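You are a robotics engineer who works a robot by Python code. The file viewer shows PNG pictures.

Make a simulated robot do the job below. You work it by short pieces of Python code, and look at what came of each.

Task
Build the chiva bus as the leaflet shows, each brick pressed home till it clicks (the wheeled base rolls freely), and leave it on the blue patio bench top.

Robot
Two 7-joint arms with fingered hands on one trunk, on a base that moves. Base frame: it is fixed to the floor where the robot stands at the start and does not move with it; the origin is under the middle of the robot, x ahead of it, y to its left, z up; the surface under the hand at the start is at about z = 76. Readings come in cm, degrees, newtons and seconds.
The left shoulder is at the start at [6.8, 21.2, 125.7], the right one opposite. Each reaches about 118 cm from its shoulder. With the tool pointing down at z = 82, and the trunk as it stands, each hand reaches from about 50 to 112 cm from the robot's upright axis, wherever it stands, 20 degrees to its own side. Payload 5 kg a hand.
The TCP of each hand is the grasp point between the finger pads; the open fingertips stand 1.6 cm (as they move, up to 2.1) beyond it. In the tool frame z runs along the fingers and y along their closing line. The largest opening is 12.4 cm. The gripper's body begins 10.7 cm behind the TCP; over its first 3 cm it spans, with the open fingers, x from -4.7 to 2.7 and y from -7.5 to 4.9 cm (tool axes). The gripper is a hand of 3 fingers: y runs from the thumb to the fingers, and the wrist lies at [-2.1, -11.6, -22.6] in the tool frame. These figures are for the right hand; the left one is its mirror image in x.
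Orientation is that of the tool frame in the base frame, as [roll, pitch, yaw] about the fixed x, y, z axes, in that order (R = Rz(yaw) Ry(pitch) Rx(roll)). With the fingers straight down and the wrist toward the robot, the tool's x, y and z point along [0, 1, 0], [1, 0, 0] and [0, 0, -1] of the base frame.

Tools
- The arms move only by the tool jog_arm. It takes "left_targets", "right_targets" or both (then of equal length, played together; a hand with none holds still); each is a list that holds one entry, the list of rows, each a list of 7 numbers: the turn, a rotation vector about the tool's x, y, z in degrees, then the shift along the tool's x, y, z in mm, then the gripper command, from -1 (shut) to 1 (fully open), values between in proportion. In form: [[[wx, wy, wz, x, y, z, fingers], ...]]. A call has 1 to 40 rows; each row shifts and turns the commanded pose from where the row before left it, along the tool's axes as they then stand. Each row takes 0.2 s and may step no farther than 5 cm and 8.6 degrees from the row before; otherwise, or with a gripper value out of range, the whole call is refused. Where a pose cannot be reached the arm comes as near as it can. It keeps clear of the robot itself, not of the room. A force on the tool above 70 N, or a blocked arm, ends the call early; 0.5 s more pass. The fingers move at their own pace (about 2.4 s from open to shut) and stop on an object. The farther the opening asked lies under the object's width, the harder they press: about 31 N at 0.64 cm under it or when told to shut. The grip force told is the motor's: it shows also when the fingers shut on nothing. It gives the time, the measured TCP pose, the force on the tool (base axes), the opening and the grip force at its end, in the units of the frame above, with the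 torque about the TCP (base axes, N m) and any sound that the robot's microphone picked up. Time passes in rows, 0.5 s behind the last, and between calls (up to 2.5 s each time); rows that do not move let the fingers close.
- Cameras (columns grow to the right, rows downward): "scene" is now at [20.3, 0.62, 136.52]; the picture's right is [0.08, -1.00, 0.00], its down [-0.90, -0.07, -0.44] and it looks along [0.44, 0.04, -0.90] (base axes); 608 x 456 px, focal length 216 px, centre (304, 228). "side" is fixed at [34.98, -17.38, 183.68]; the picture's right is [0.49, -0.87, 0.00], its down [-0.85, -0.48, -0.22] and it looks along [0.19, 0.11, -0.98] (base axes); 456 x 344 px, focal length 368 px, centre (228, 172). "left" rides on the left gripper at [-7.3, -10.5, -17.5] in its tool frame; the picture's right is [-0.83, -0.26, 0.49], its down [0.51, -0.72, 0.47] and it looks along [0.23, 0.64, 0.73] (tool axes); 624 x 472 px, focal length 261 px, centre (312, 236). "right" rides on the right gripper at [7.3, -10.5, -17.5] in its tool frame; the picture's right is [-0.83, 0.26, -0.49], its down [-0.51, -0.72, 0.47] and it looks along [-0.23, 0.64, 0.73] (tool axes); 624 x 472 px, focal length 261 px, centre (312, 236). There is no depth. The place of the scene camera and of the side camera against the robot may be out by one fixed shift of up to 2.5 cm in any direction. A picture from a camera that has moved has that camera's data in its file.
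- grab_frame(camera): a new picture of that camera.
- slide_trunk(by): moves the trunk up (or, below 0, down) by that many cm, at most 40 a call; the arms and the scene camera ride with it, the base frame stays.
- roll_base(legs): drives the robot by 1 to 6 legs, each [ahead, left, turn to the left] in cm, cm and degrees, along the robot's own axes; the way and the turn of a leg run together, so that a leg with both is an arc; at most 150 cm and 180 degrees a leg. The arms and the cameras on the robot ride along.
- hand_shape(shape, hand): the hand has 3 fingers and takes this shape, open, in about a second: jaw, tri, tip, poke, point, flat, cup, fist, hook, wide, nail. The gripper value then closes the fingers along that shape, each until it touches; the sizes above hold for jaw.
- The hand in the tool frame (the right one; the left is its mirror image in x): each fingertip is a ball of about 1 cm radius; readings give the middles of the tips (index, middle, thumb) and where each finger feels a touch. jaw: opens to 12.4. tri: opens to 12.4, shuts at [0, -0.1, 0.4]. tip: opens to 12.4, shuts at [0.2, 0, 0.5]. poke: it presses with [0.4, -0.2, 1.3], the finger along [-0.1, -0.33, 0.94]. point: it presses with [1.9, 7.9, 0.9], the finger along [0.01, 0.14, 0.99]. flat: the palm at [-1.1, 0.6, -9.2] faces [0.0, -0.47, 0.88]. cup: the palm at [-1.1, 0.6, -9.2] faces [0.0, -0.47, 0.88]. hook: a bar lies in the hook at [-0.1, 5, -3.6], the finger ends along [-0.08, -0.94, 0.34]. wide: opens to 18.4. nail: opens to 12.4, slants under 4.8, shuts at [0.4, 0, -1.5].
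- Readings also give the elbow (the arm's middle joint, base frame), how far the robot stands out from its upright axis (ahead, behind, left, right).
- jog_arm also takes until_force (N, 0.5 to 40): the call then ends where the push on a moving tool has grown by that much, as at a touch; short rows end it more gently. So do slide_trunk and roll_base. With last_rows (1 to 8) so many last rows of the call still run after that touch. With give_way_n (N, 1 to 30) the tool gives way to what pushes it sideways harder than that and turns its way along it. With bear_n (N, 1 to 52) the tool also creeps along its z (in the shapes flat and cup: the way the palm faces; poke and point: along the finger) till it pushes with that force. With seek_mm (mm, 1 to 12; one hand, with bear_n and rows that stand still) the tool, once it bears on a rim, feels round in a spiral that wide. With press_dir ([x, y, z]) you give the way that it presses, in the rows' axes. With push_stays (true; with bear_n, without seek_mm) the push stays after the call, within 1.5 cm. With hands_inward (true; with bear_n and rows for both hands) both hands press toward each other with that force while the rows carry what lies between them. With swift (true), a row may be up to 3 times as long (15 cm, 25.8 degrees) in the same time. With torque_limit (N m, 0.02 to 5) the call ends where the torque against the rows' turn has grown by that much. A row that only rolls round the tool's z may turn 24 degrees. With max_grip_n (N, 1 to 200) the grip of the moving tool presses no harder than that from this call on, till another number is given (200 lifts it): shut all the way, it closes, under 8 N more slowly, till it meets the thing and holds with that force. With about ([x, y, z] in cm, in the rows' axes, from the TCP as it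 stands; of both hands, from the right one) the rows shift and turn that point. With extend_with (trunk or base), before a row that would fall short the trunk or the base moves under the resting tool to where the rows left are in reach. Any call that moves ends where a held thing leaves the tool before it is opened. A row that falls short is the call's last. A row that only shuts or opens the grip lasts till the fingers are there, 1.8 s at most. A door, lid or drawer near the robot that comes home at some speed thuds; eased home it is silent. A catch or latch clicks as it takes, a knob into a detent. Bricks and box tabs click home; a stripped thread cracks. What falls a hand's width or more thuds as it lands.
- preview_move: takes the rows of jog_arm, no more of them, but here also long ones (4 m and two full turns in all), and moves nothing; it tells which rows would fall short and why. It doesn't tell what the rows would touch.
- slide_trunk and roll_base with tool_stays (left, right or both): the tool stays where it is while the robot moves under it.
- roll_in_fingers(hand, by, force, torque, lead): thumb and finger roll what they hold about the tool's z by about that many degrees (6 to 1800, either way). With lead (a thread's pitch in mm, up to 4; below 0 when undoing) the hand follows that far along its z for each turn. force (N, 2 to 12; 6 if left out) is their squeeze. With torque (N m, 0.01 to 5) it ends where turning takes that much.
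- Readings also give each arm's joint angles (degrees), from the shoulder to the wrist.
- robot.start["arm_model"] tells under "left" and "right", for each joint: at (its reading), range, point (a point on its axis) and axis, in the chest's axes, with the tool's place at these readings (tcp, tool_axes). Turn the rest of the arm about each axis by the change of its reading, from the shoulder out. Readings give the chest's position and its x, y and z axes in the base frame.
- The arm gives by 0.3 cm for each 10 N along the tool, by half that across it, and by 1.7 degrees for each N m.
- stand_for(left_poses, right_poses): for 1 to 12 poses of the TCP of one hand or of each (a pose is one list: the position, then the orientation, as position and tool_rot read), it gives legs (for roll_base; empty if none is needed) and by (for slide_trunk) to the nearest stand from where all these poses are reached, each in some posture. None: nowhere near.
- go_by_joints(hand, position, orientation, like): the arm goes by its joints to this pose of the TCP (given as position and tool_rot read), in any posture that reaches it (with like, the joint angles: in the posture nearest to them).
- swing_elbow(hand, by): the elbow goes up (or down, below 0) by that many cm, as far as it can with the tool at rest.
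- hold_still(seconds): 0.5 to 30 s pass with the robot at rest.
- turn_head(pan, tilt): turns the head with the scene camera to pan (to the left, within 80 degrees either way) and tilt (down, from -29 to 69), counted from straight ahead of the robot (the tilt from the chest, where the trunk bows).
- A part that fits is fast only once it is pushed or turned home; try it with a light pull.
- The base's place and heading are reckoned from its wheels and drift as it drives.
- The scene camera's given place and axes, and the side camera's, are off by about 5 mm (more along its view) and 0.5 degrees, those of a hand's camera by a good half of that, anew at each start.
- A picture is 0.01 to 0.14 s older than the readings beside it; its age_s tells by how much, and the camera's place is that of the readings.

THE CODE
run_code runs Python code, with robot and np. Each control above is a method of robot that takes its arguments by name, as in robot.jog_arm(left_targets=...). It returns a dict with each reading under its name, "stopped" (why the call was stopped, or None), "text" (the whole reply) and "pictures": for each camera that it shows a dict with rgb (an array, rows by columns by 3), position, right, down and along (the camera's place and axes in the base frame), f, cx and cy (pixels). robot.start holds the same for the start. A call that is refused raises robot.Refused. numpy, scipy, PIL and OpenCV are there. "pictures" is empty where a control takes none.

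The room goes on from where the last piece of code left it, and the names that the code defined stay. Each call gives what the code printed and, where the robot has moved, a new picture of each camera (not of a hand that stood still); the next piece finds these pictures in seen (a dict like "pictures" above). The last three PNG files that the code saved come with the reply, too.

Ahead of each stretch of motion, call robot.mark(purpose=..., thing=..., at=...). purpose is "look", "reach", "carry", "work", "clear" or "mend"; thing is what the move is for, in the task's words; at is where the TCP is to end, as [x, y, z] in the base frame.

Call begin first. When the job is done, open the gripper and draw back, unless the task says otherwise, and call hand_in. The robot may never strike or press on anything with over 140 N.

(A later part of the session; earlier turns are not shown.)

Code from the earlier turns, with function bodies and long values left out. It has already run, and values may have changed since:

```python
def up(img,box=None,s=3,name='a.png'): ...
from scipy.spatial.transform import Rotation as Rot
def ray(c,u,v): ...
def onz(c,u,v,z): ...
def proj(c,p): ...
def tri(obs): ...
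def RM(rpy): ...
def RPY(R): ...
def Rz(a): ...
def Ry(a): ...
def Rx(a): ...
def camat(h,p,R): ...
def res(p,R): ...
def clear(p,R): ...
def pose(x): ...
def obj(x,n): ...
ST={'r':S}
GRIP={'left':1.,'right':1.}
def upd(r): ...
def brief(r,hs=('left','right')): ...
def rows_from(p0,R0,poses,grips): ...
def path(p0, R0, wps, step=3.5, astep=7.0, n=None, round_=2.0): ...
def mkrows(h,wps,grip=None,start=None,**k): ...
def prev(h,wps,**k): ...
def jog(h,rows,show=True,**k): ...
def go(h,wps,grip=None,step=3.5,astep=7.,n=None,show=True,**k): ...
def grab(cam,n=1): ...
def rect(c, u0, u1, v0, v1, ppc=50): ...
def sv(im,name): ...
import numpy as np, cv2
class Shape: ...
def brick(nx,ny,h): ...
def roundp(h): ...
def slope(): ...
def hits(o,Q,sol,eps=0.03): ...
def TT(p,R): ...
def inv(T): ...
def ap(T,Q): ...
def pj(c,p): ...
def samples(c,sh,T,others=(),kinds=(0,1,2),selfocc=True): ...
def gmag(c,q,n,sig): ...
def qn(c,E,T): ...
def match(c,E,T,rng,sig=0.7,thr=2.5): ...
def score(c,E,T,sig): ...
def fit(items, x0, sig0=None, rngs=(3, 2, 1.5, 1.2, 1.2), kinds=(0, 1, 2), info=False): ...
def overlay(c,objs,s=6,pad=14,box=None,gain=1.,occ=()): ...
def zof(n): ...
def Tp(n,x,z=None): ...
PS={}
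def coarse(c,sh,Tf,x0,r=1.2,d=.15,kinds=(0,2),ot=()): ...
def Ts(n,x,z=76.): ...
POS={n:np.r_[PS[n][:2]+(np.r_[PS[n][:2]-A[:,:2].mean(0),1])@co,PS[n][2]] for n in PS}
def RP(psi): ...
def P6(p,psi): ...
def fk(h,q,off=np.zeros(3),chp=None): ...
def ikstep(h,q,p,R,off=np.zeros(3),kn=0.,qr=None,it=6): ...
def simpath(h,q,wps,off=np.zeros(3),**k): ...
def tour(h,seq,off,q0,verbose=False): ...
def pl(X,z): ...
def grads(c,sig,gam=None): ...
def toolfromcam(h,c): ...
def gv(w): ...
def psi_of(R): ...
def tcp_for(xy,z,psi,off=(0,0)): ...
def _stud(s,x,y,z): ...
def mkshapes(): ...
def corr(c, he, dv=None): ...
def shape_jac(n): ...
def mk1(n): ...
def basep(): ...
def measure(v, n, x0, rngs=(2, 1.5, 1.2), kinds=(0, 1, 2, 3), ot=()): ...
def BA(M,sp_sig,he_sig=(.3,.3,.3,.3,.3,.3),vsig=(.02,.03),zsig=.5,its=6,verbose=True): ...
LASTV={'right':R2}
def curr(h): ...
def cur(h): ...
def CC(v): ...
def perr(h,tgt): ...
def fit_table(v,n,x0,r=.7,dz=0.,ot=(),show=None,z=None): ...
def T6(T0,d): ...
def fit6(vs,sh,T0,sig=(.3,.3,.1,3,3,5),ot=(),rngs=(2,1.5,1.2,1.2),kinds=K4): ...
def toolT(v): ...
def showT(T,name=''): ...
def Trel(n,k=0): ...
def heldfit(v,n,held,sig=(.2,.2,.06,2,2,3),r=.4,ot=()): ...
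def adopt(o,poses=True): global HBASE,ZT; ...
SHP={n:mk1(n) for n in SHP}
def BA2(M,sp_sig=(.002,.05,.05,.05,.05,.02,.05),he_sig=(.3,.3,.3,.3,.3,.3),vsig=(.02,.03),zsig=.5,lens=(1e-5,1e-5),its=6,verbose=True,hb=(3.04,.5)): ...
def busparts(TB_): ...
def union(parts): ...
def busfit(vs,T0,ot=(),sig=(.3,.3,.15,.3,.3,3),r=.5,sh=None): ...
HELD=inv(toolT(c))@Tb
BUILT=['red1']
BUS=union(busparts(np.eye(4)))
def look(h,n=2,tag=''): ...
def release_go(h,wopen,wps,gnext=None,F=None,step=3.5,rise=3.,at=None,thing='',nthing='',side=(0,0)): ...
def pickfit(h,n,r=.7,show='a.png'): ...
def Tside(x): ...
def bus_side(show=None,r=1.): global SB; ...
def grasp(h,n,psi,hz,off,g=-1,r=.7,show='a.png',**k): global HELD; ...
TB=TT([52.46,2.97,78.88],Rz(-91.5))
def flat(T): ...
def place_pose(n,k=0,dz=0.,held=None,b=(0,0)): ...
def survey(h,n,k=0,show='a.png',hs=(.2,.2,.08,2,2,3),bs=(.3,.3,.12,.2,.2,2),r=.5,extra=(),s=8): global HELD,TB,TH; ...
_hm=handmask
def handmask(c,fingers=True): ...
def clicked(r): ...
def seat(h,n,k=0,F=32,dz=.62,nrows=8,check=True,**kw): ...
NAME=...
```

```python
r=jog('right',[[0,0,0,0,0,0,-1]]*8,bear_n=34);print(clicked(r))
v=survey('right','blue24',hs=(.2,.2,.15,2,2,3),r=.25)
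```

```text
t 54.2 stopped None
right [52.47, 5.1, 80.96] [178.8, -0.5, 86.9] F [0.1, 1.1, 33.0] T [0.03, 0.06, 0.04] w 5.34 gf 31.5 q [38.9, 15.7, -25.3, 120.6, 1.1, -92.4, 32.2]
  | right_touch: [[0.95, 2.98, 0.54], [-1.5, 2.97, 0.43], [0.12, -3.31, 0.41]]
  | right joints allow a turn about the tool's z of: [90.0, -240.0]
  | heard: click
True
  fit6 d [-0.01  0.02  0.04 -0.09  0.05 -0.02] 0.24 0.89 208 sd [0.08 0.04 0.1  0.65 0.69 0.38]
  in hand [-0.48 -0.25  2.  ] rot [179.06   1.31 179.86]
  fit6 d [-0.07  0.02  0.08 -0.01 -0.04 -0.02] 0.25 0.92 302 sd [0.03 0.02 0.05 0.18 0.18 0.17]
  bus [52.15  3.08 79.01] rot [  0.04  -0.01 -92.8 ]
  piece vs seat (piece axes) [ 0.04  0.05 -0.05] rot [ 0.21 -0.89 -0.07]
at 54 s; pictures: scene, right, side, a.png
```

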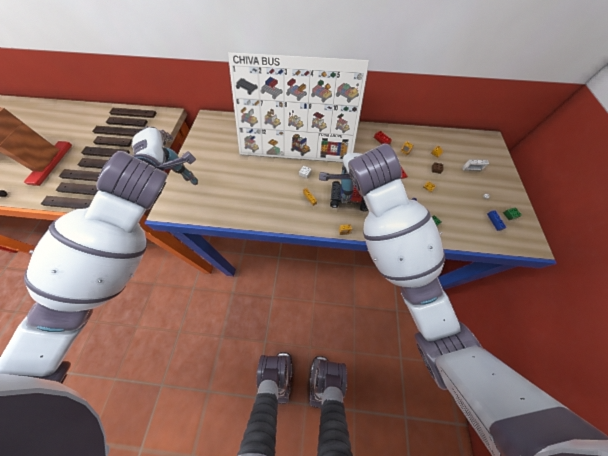

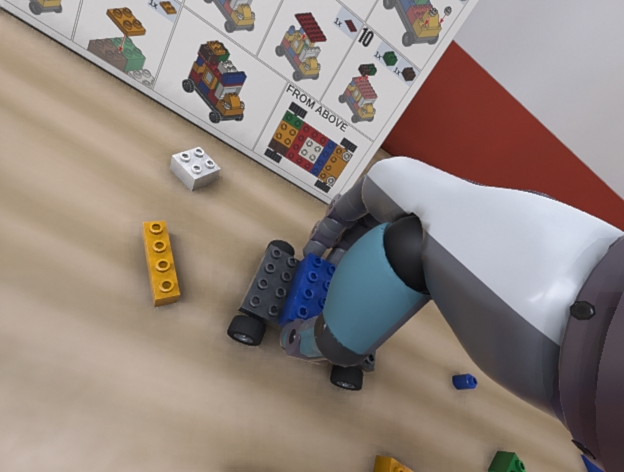

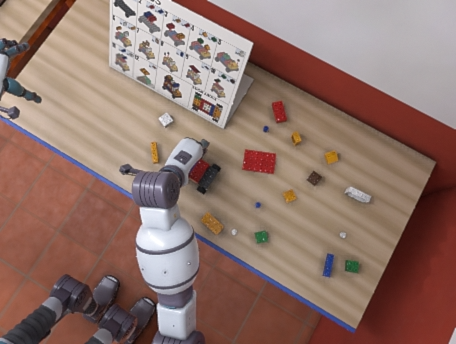

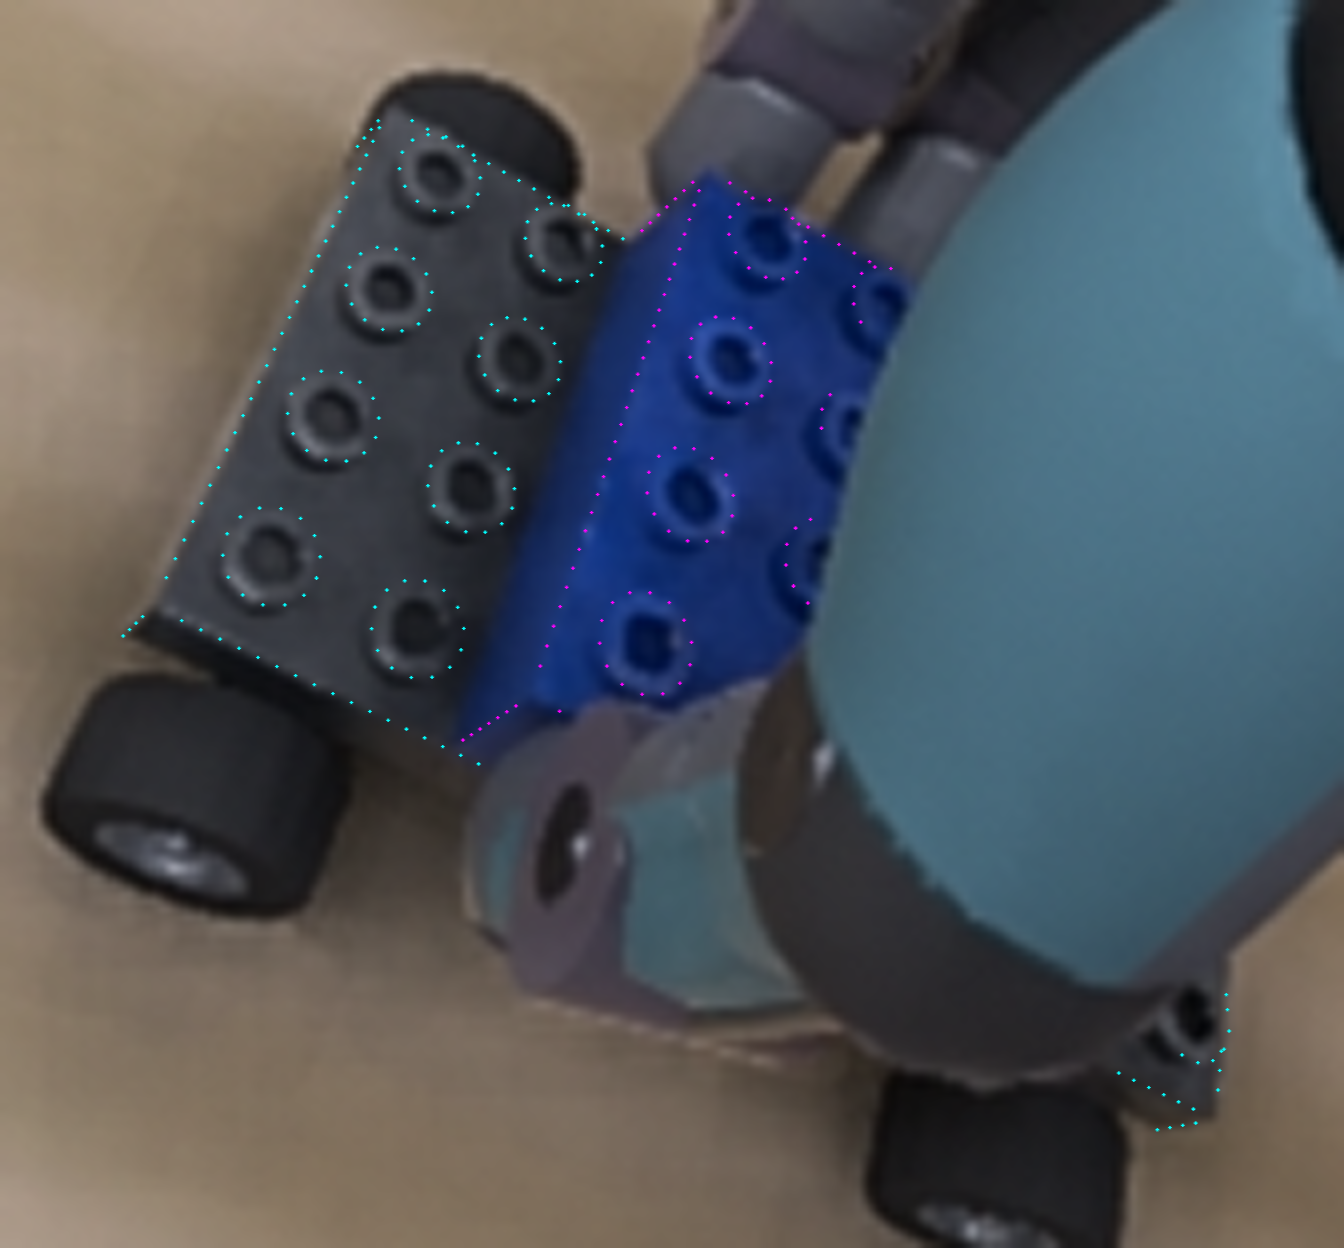

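```python
def built(n):
    global BUS
    BUILT.append(n);BUS=union(busparts(np.eye(4)))
built('blue24')
def release_go(h,wopen,wps,gnext=None,F=None,step=3.5,rise=3.,side=(0,0),astep=7.):
    F=max(0,ST['r'][h+'_force'][2]) if F is None else F
    p,R=cur(h);p=p+[0,0,.002*F];g0=GRIP[h];g=gv(wopen);rows=[]
    if F>2: rows+=[[0,0,0,0,0,-.5*F,g0]]
    rows+=[[0,0,0,0,0,0,g]]
    ps=path(p,R,[(p+[side[0],side[1],rise],R)]+wps,step=step,astep=astep)
    gn=g if gnext is None else gnext
    gs=[g if (q[0][2]<p[2]+rise-.5 and i<4) else gn for i,q in enumerate(ps)]
    rows+=rows_from(p,R,ps,gs)
    return jog(h,rows)
x=POS['yel24'];H=tcp_for(x[:2],81.3,x[2]+90,(-.35,-.2));print(x)
robot.mark(purpose='reach',thing=NAME['yel24'],at=list(H[0]-[0,0,3.5]))
r=release_go('right',8.4,[(np.array([50.5,2.5,86.]),RP(10)),(H[0]+[.7,1,3.],RP(70)),H])
x=pickfit('right','yel24');perr('right',H)
```

```text
[ 41.07  -9.3  -11.77]
t 59.1 stopped None
right [40.67, -8.95, 81.34] [-179.9, -0.7, 168.2] F [-0.9, 0.9, -0.3] T [0.02, -0.01, 0.0] w 8.36 gf 0.0 q [32.2, 43.7, -11.0, 119.7, 75.0, -84.7, -44.9]
  | right joints allow a turn about the tool's z of: [180.0, -170.0]
  yel24 [ 41.19  -9.19 -12.2 ] 0.25 0.89 332
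  pose [40.6  -8.98 81.35] err [-0.16  0.06  0.05] rot err [-0.03  0.72 -0.  ]
at 59 s; pictures: scene, right, side, a.png
```

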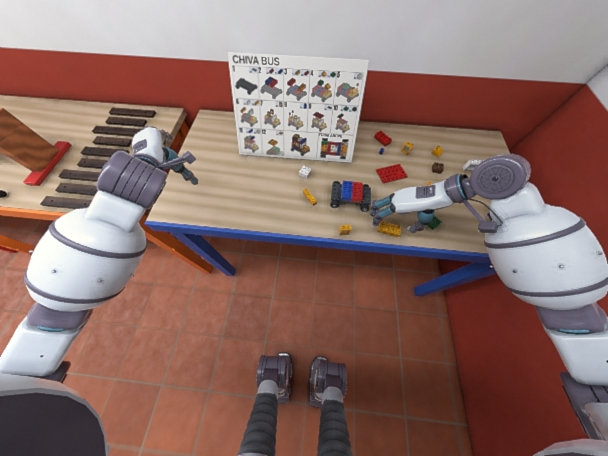

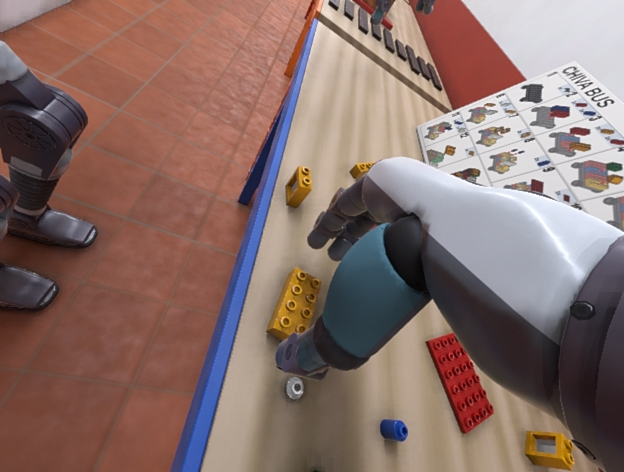

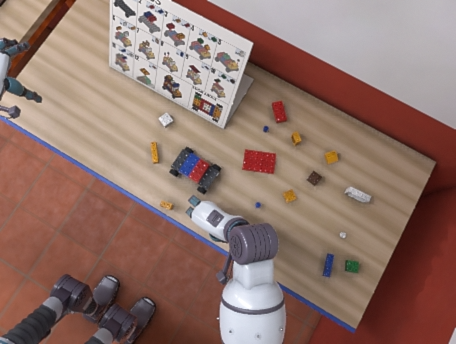

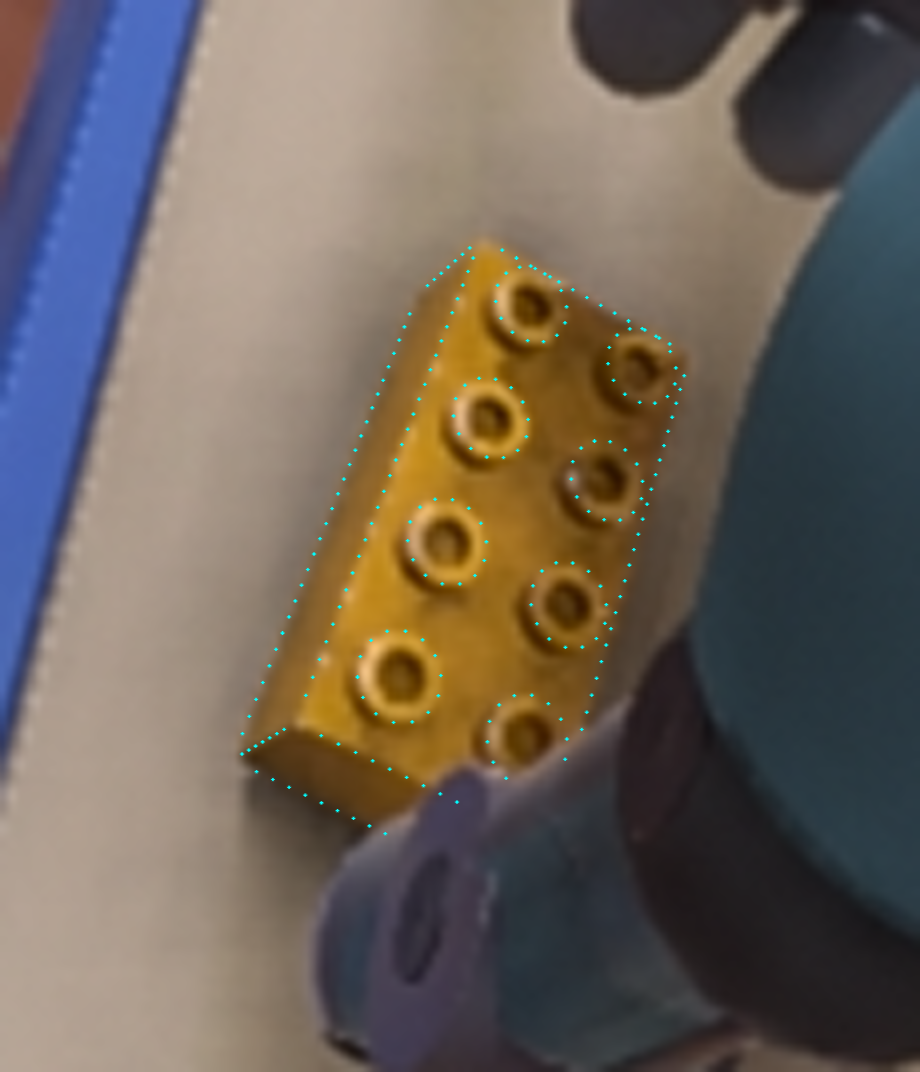

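```python
v=grasp('right','yel24',POS['yel24'][2]+90,1.85,(-.35,-.2),show=None)
SB0=PS['base'].copy();TB0=TT([52.46,2.97,78.92],Rz(-91.6))
def bus_from_side(show=None):
    global TB
    x=bus_side(show);d=x-SB0;TB=TT(TB0[:3,3]+[d[0],d[1],0],Rz(-91.6+d[2]));showT(TB,'bus by side cam')
showT(TB,'bus before');TBk=TB.copy();bus_from_side()
if abs(ST['r']['right_grip_force'])>15 and np.linalg.norm(TB[:2,3]-TBk[:2,3])<.4:
    TB=flat(TBk);TB[2,3]=78.92
    H=place_pose('yel24',dz=1.2,b=(.5,0));p,R=cur('right')
    robot.mark(purpose='carry',thing=NAME['yel24'],at=list(place_pose('yel24')[0]))
    r=go('right',[(p+[0,0,3],R),(p+[2,1,7.],RP(60)),(H[0]+[-.5,-1,3.4],RP(3)),(H[0]+[0,0,2.],H[1]),H])
    v=survey('right','yel24');perr('right',H)
```

```text
t 62.1 stopped None
right [41.05, -9.1, 77.79] [-179.8, -0.2, 167.5] F [-0.2, 0.2, 0.6] T [0.01, -0.02, 0.0] w 5.39 gf 31.2 q [30.3, 42.8, -12.2, 117.2, 72.7, -81.6, -47.7]
  | right_touch: [[0.78, 3.13, 0.47], [-1.46, 3.06, 0.49], [-0.02, -3.31, 0.42]]
  | right joints allow a turn about the tool's z of: [190.0, -170.0]
  pose [41.02 -9.09 77.73] err [ 0.13 -0.17  0.01] rot err [-0.17  0.23 -0.13]
  yel24 [ 41.27  -9.46 -12.89] 0.25 0.94 214
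  in hand [-0.33 -0.3   1.86] rot [-179.79    0.19 -179.44]
  bus before [52.15  3.08 79.01] rot [  0.04  -0.01 -92.8 ]
  side bus [ 51.52   3.26 -92.66] 0.26 0.83
  bus by side cam [52.2   2.96 78.92] rot [  0.     0.   -92.36]
t 65.4 stopped None
right [51.96, -1.87, 82.15] [-179.8, -0.1, 87.9] F [0.0, -0.6, -0.1] T [-0.02, -0.01, -0.01] w 5.31 gf 30.9 q [37.4, 21.1, -18.8, 123.2, 8.8, -92.8, 28.4]
  | right_touch: [[0.84, 2.99, 0.5], [-1.6, 3.1, 0.44], [0.02, -3.36, 0.38]]
  | right joints allow a turn about the tool's z of: [90.0, -240.0]
  fit6 d [-0.03 -0.02 -0.01 -0.03  0.29 -0.36] 0.23 0.93 214 sd [0.06 0.03 0.07 0.63 0.61 0.35]
  in hand [-0.34 -0.34  1.87] rot [ 179.93    0.24 -179.08]
  fit6 d [-0.06 -0.04  0.12 -0.12  0.    0.03] 0.28 0.92 980 sd [0.01 0.01 0.03 0.15 0.16 0.11]
  bus [52.15  2.94 79.04] rot [  0.    -0.12 -92.76]
  piece vs seat (piece axes) [ 0.37 -0.22  1.18] rot [-0.25 -0.05 -0.2 ]
  pose [52.04 -1.87 82.1 ] err [-0.18  0.03  0.12] rot err [-0.13 -0.04  0.2 ]
at 65 s; pictures: scene, right, side, a.png
```

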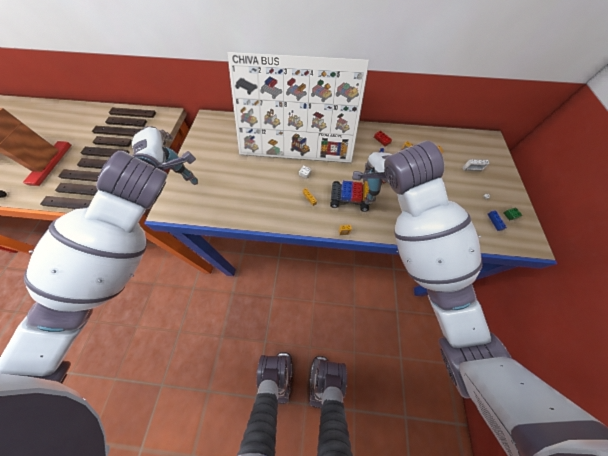

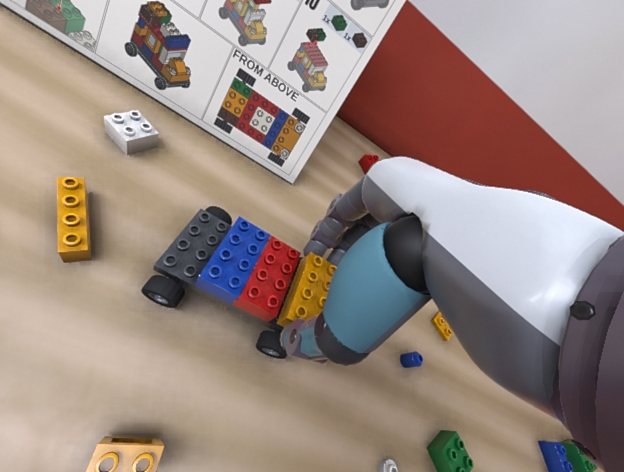

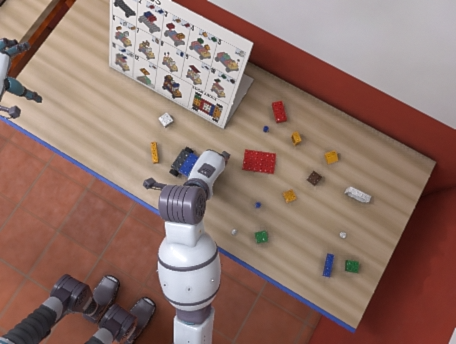

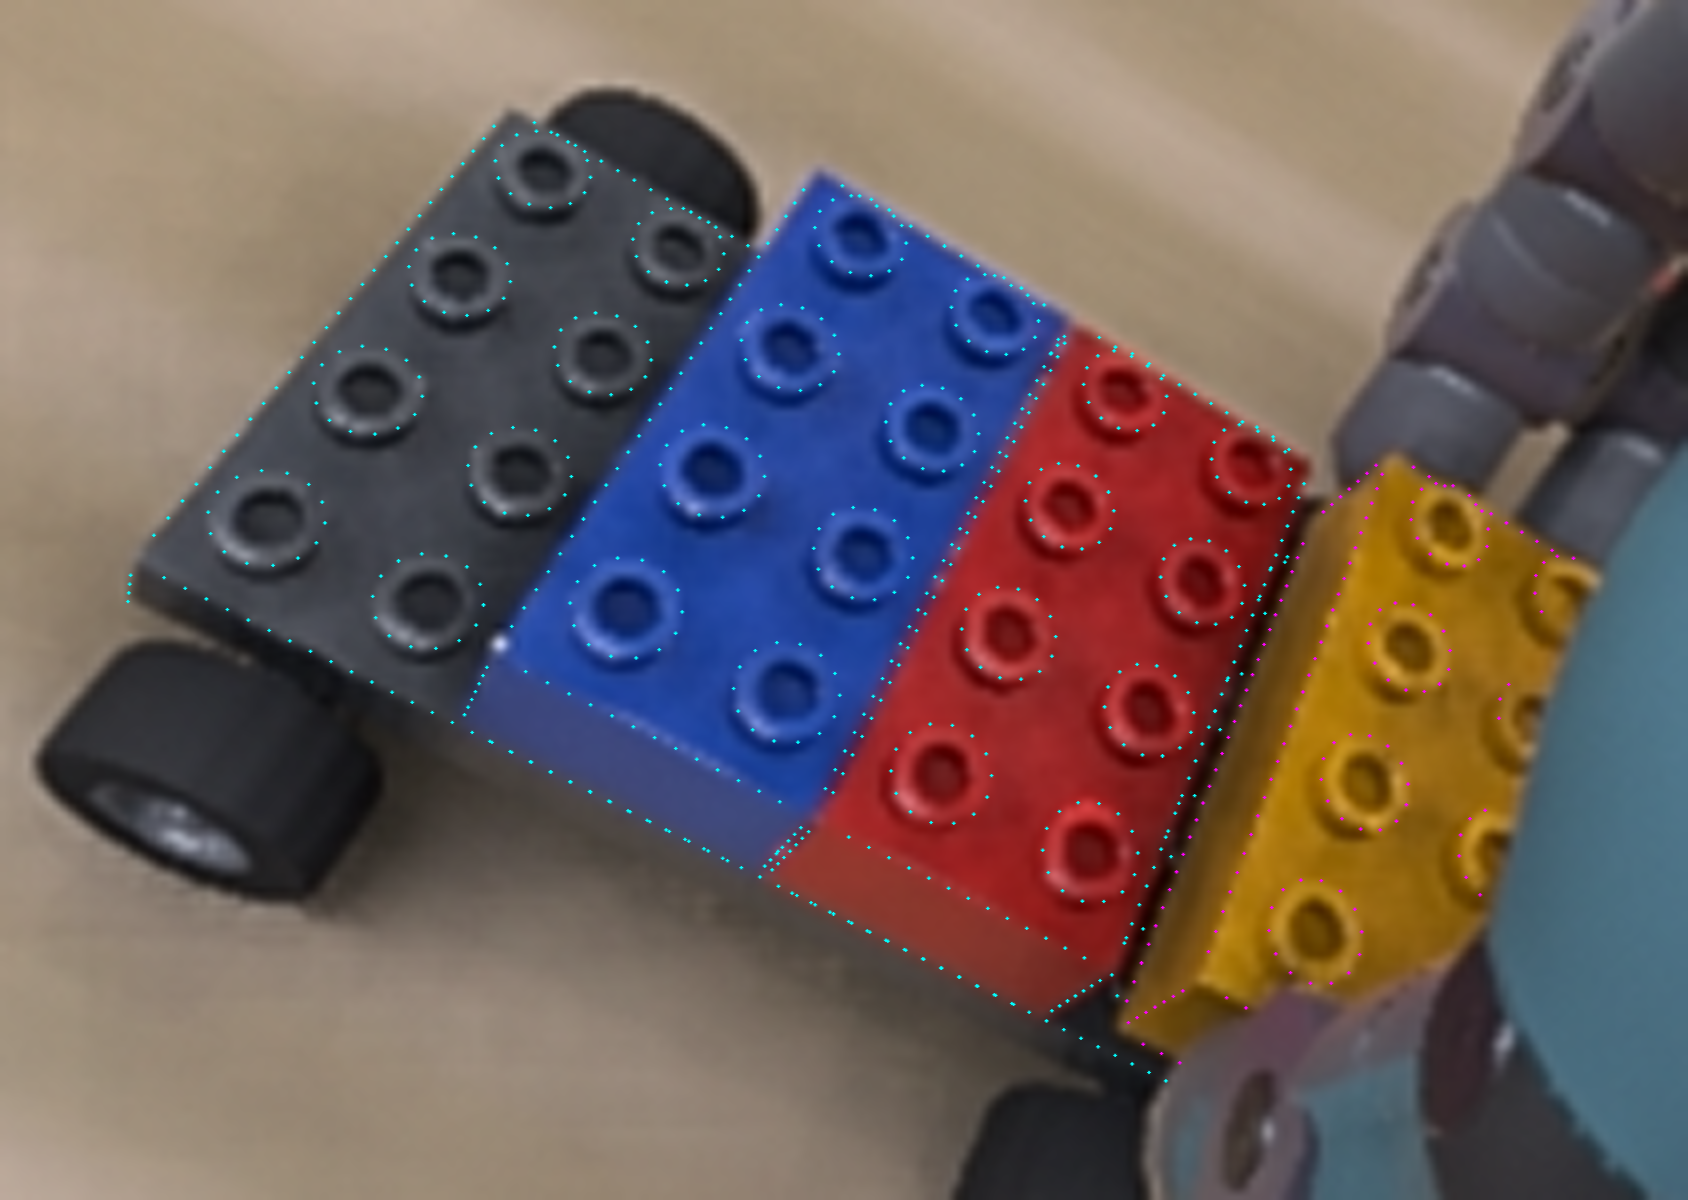

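```python
def setdown(h,n,k=0,dz=.24,dz0=.72,**kw):
    A=place_pose(n,k,dz=dz0);B=place_pose(n,k,dz=dz);robot.mark(purpose='work',thing=NAME[n],at=[float(a) for a in place_pose(n,k)[0]])
    p,R=cur(h);ps=path(p,R,[A],n=2)+[(A[0]*.6+B[0]*.4,B[1]),B]
    r=jog(h,rows_from(p,R,ps,[GRIP[h]]*4)+[[0,0,0,0,0,0,GRIP[h]]]*0)
    v=survey(h,n,k,r=.25,**kw);d=(inv(TB@Trel(n,k))@TH)[:3,3];return d
def press(h,F,nrows=8,**kw):
    r=jog(h,[[0,0,0,0,0,0,GRIP[h]]]*nrows,bear_n=F,**kw);print('CLICK' if clicked(r) else 'no click');return clicked(r)
d=setdown('right','yel24')
if np.hypot(d[0],d[1])<.085:
    ok=press('right',34);v=survey('right','yel24',hs=(.2,.2,.15,2,2,3),r=.25)
```

```text
t 66.4 stopped None
right [52.24, -1.46, 81.45] [179.8, -0.2, 88.0] F [1.1, 0.4, 6.2] T [-0.03, 0.15, 0.0] w 5.27 gf 30.7 q [37.1, 20.9, -19.2, 122.5, 8.1, -91.3, 28.5]
  | right_touch: [[0.88, 3.05, 0.53], [-1.6, 3.13, 0.51], [0.03, -3.33, 0.4]]
  | right joints allow a turn about the tool's z of: [90.0, -240.0]
  fit6 d [ 0.02 -0.   -0.01  0.5   0.45  0.61] 0.25 0.85 212 sd [0.06 0.04 0.07 0.85 0.62 0.37]
  in hand [-0.35 -0.32  1.88] rot [ 179.46   -0.24 -179.69]
  fit6 d [ 0.03 -0.03 -0.02 -0.08 -0.01  0.06] 0.29 0.89 929 sd [0.02 0.01 0.03 0.15 0.16 0.11]
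  bus [52.09  2.98 79.02] rot [  0.01  -0.08 -92.7 ]
  piece vs seat (piece axes) [-0.02  0.11  0.5 ] rot [-0.31  0.47  0.48]
at 67 s; pictures: scene, right, side, a.png
```

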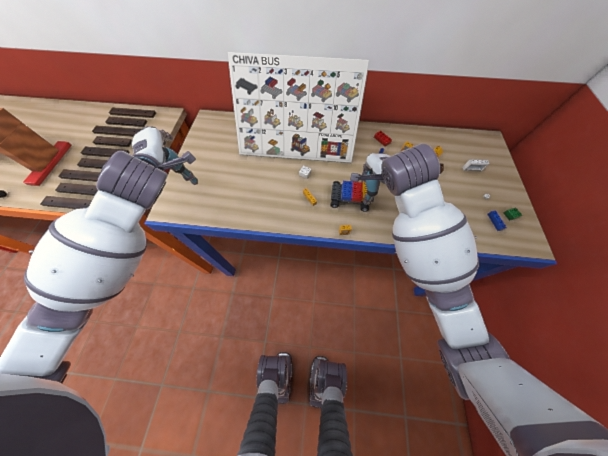

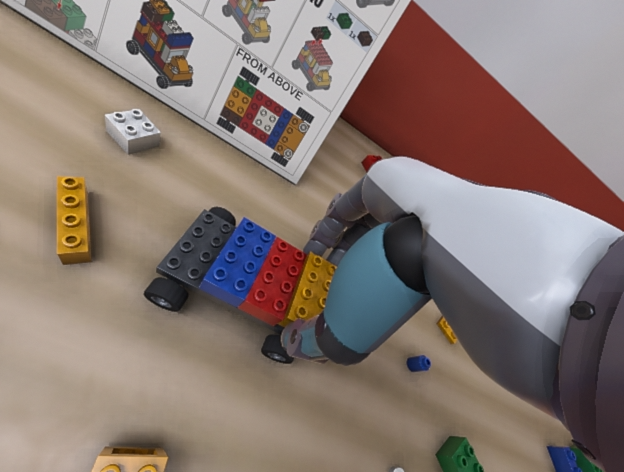

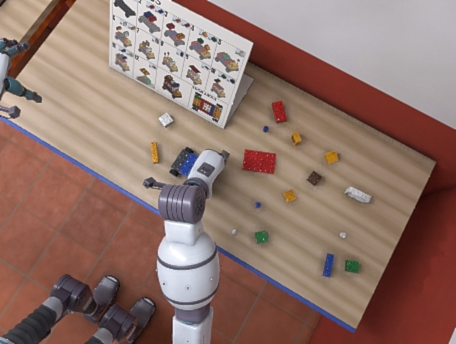

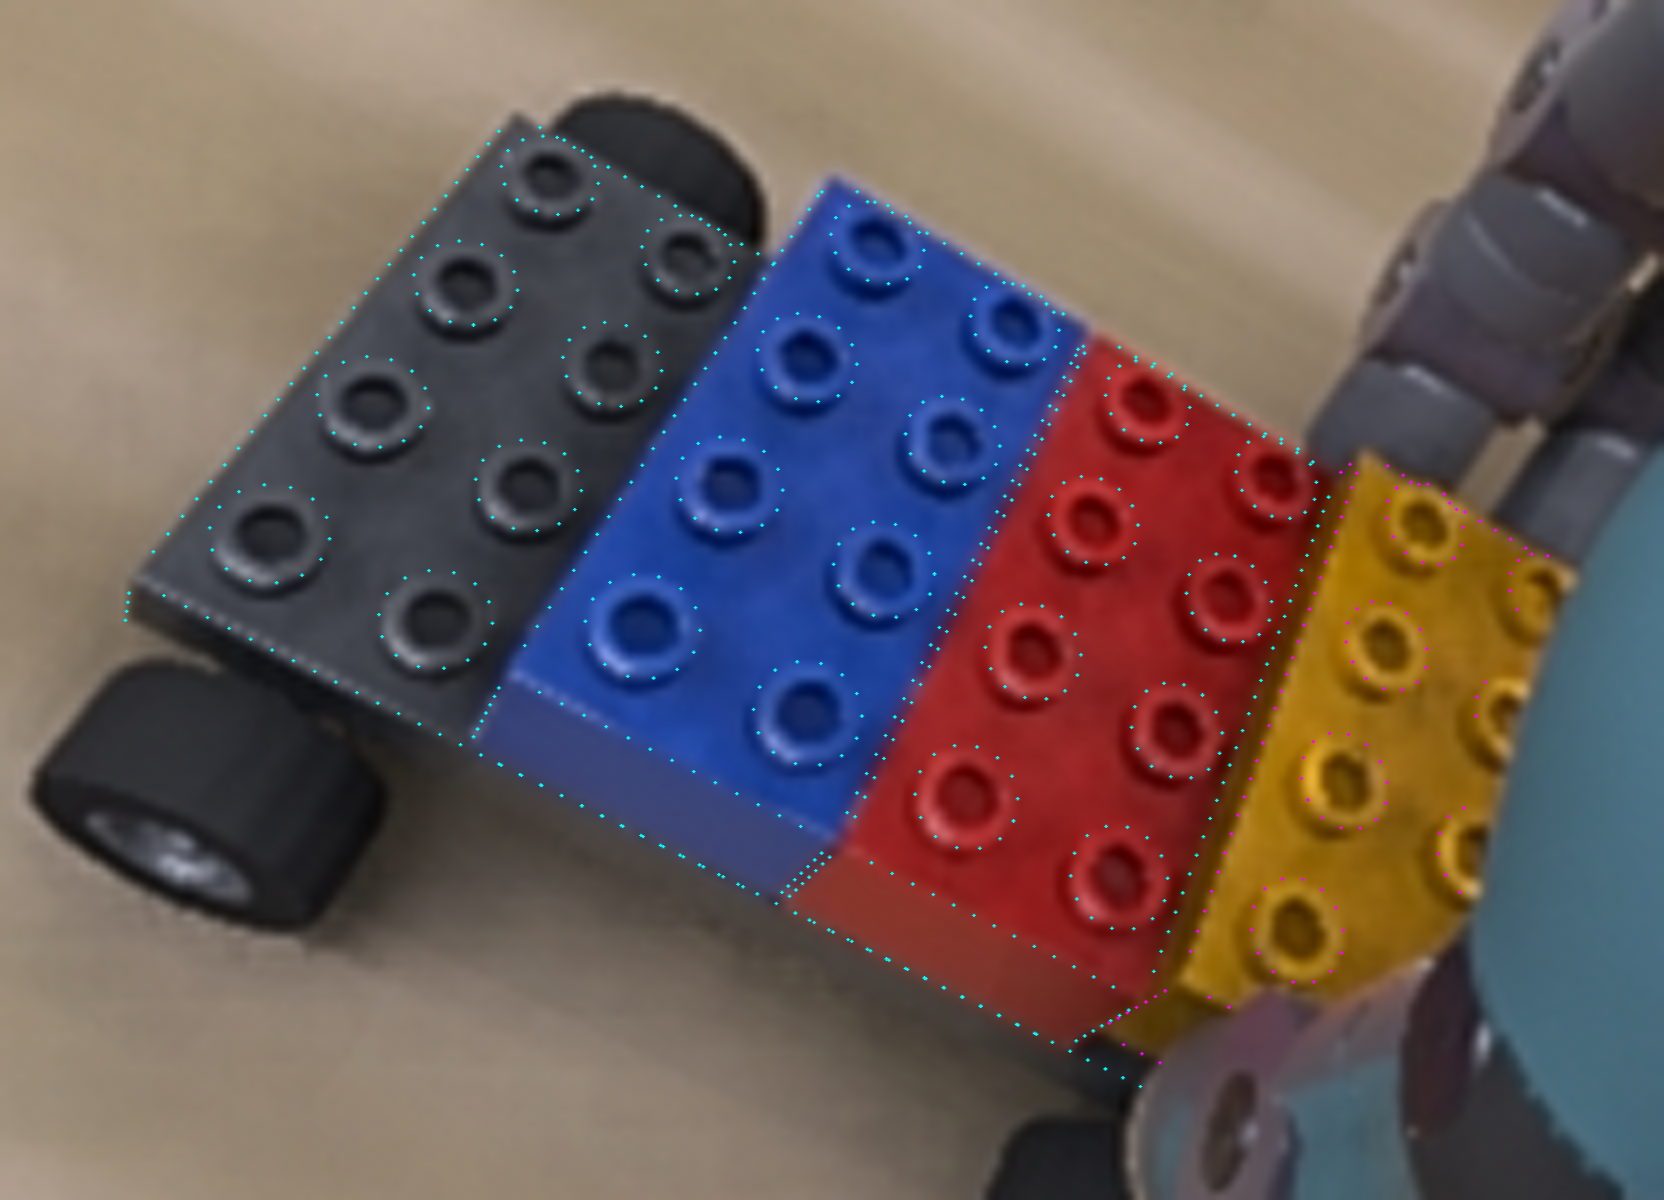

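```python
def cop(h):
    r=ST['r'];F=np.array(r[h+'_force']);T=np.array(r[h+'_torque'])*100;rz=-(HELD[2,3])
    if F[2]<2: return None
    rx=(rz*F[0]-T[1])/F[2];ry=(T[0]+rz*F[1])/F[2];p=cur(h)[0]+[rx,ry,rz]
    q=ap(inv(TH),p);print('  contact at (piece axes)',q[:2],'F',F);return q
def nudge(h,n,k=0,gain=1.,lift=None,extra=0.,**kw):
    p,R=cur(h);t,Rt=place_pose(n,k);F=max(0,ST['r'][h+'_force'][2]);lift=max(.05,.05*(F-1.)) if lift is None else lift
    e=np.r_[(t-p)[:2]*gain,0];yaw=Rot.from_matrix(Rt@R.T).as_rotvec(degrees=True)[2];R2_=Rz(yaw)@R
    ps=[(p+e*.5+[0,0,lift],R2_),(p+e+[0,0,lift],R2_),(p+e+[0,0,lift-.2-extra],R2_)]
    r=jog(h,rows_from(p,R,ps,[GRIP[h]]*3))
    v=survey(h,n,k,r=.25,**kw);cop(h);return (inv(TB@Trel(n,k))@TH)[:3,3]
cop('right')
d=nudge('right','yel24')
if np.hypot(d[0],d[1])<.075:
    ok=press('right',34);v=survey('right','yel24',hs=(.2,.2,.15,2,2,3),r=.25)
```

```text
contact at (piece axes) [ 0.37 -2.42] F [1.1 0.4 6.2]
t 67.4 stopped None
right [52.33, -1.45, 81.44] [179.9, -0.1, 88.0] F [-0.6, 0.2, 4.7] T [0.01, 0.09, 0.01] w 5.25 gf 30.5 q [37.1, 20.9, -19.2, 122.5, 8.1, -91.5, 28.5]
  | right_touch: [[0.88, 3.13, 0.44], [-1.6, 3.03, 0.52], [0.02, -3.26, 0.38]]
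  | right joints allow a turn about the tool's z of: [90.0, -240.0]
  fit6 d [ 0.   -0.   -0.01  0.09 -0.08  0.05] 0.25 0.85 212 sd [0.06 0.05 0.07 0.9  0.61 0.37]
  in hand [-0.35 -0.31  1.89] rot [ 179.54   -0.34 -179.74]
  fit6 d [ 0.02  0.01 -0.01 -0.12 -0.03  0.01] 0.28 0.91 929 sd [0.02 0.01 0.03 0.15 0.15 0.11]
  bus [52.18  2.98 79.01] rot [  0.04  -0.12 -92.7 ]
  piece vs seat (piece axes) [-0.02  0.03  0.49] rot [-0.35  0.55  0.53]
  contact at (piece axes) [-0.41 -1.37] F [-0.6  0.2  4.7]
t 69.4 stopped None
right [52.29, -1.37, 81.04] [179.1, -0.2, 87.9] F [-1.2, -0.2, 30.9] T [-0.02, 0.11, -0.03] w 5.4 gf 30.9 q [36.6, 20.8, -19.2, 122.2, 7.6, -90.3, 28.6]
  | right_touch: [[0.83, 2.99, 0.52], [-1.65, 3.02, 0.45], [0.01, -3.29, 0.41]]
  | right joints allow a turn about the tool's z of: [100.0, -240.0]
no click
  fit6 d [-0.01 -0.03  0.08 -0.92  0.28  0.66] 0.25 0.86 207 sd [0.08 0.05 0.1  0.86 0.67 0.37]
  in hand [-0.46 -0.23  1.81] rot [179.28   0.58 179.59]
  fit6 d [ 0.01  0.02 -0.04 -0.1  -0.06 -0.02] 0.28 0.9 922 sd [0.02 0.01 0.03 0.15 0.15 0.11]
  bus [52.18  3.08 78.97] rot [  0.07  -0.1  -92.72]
  piece vs seat (piece axes) [0.05 0.19 0.26] rot [ 0.12 -0.31  1.16]
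at 69 s; pictures: scene, side, a.png
```

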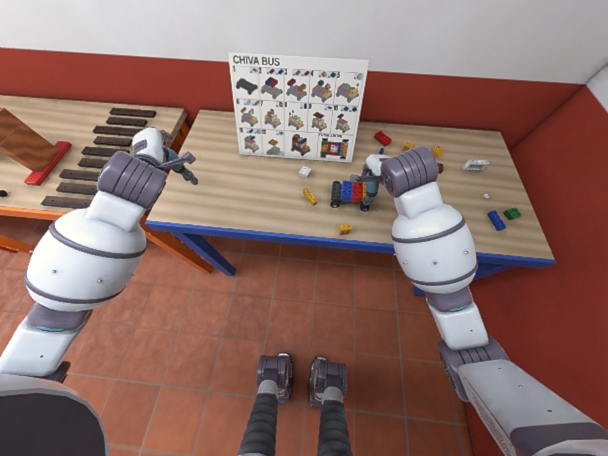

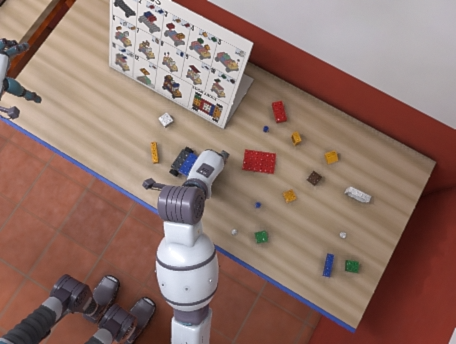

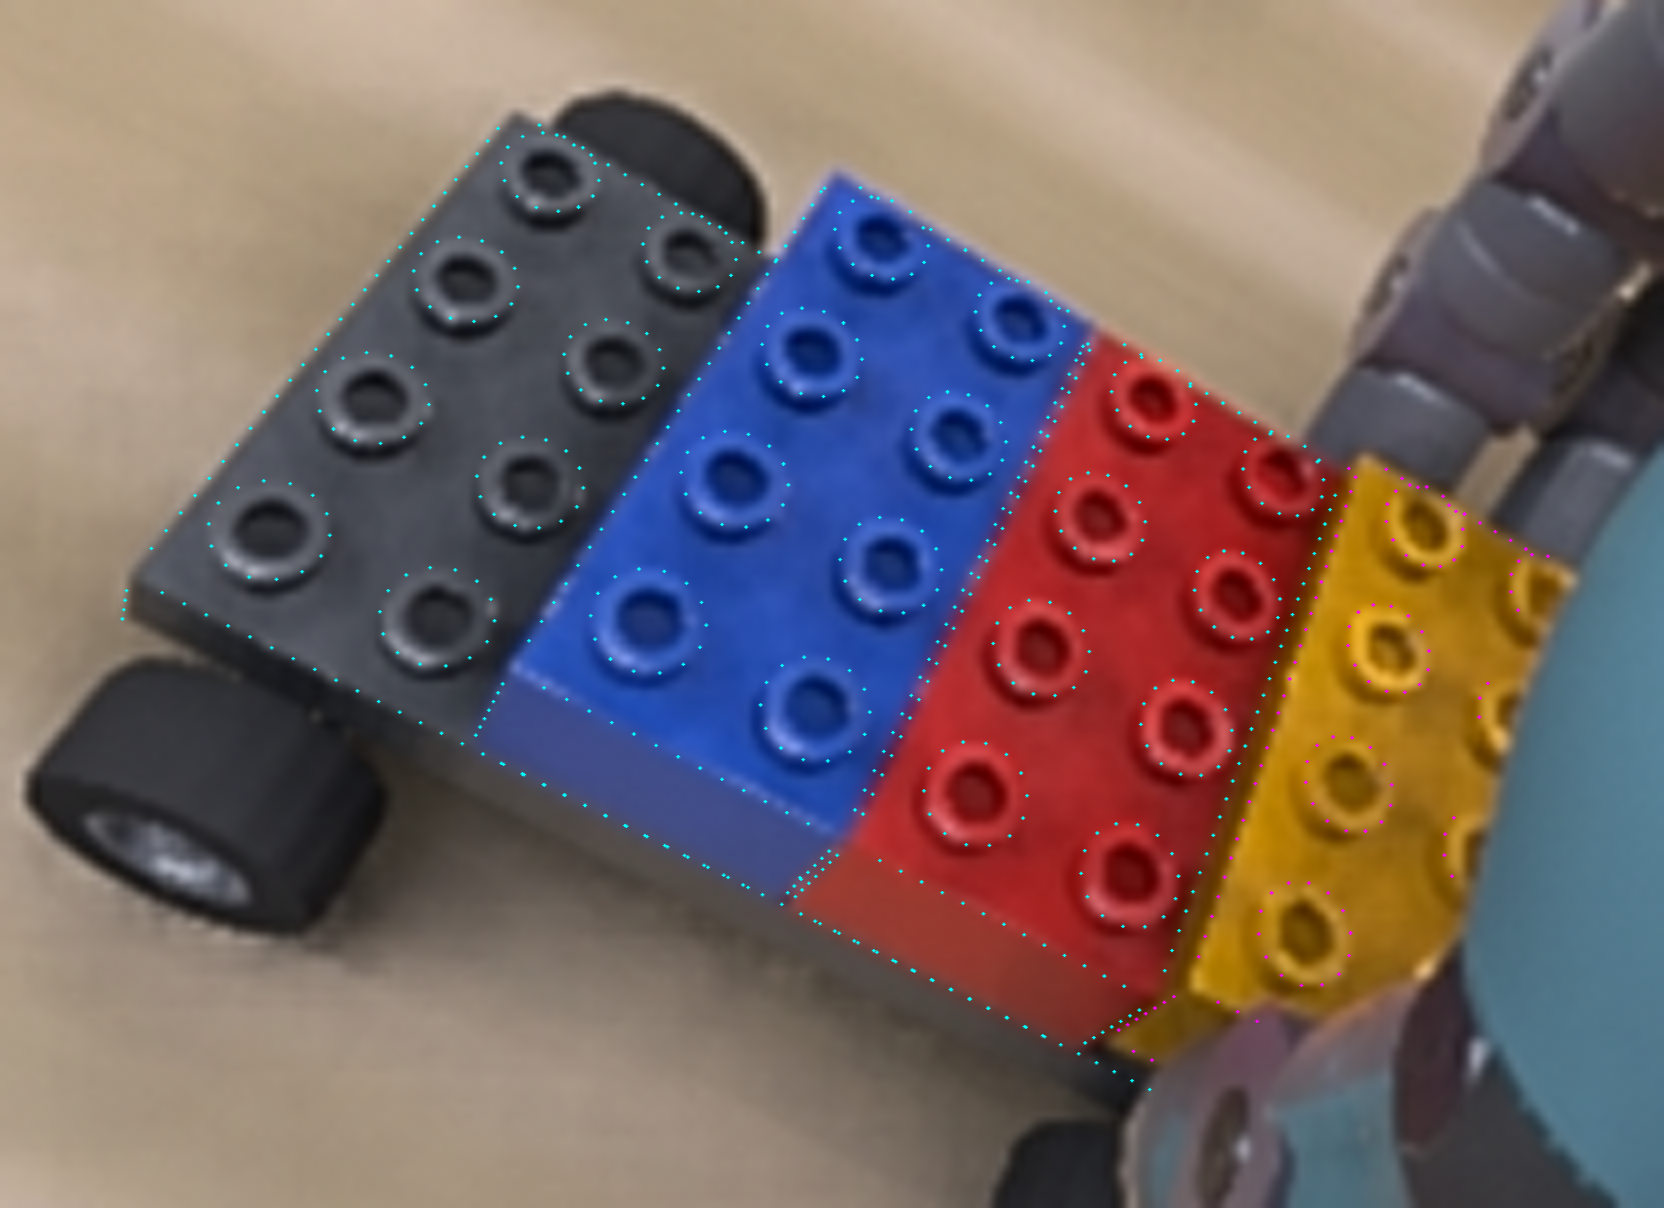

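```python
ZR=.40
def offs(h,n,k=0,zc=None):
    # offset of the held piece from its seat in bus axes; with zc, slid along the sight line to that height
    Tt=TB@Trel(n,0);d=ap(inv(Tt),TH[:3,3]);yaw=Rot.from_matrix((inv(TB@Trel(n,k))@TH)[:3,:3]).as_euler('xyz',degrees=True)[2]
    if zc is not None:
        o=ap(inv(Tt),CC(LASTV[h])['position']);top=d+[0,0,SHP[n].dim[2]];u=top-o;d=d+u*(zc-d[2])/u[2]
    print('  offset',d,'yaw %.2f'%yaw);return d,yaw
def shift(h,dbus,dyaw=0.,lift=.1,down=.2,n=None):
    p,R=cur(h);e=flat(TB)[:3,:3]@np.r_[dbus[:2],0];R2_=Rz(dyaw)@R
    c0=p+R@HELD[:3,3];e=e+(c0-(p+R2_@HELD[:3,3]))*[1,1,0]
    ps=[]
    if lift>.6: ps+=[(p+[0,0,lift*.6],R)]
    ps+=[(p+e*.5+[0,0,lift],R2_),(p+e+[0,0,lift],R2_)]
    if down: ps+=[(p+e+[0,0,lift-down],R2_)]
    return jog(h,rows_from(p,R,ps,[GRIP[h]]*len(ps)))
robot.mark(purpose='mend',thing=NAME['yel24'],at=[52.2,-1.4,81.4])
r=shift('right',[0,-.1],-.8,lift=1.65,down=.12)
v=survey('right','yel24',r=.25);cop('right');d,yw=offs('right','yel24',zc=ZR)
```

```text
t 70.5 stopped None
right [52.24, -1.53, 81.21] [179.6, 0.0, 87.0] F [-0.2, 0.6, -0.5] T [0.01, -0.01, 0.0] w 5.26 gf 31.3 q [36.7, 20.5, -19.2, 122.4, 7.0, -91.3, 29.2]
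  | right_touch: [[0.95, 3.03, 0.6], [-1.56, 2.99, 0.49], [-0.14, -3.33, 0.3]]
  | right joints allow a turn about the tool's z of: [90.0, -240.0]
  | heard: click
  fit6 d [-0.   -0.04 -0.   -0.04  0.18 -0.23] 0.24 0.88 210 sd [0.06 0.04 0.07 0.85 0.59 0.36]
  in hand [-0.42 -0.32  1.82] rot [179.1    0.63 179.81]
  fit6 d [-0.06 -0.03  0.17 -0.34  0.09  0.39] 0.31 0.84 919 sd [0.02 0.01 0.03 0.16 0.15 0.12]
  bus [52.19  2.8  79.14] rot [ -0.08  -0.34 -92.33]
  piece vs seat (piece axes) [-0.02 -0.08  0.13] rot [-0.44 -0.24 -0.44]
  offset [-0.14 -0.24  0.4 ] yaw -0.44
at 71 s; pictures: scene, side, a.png
```

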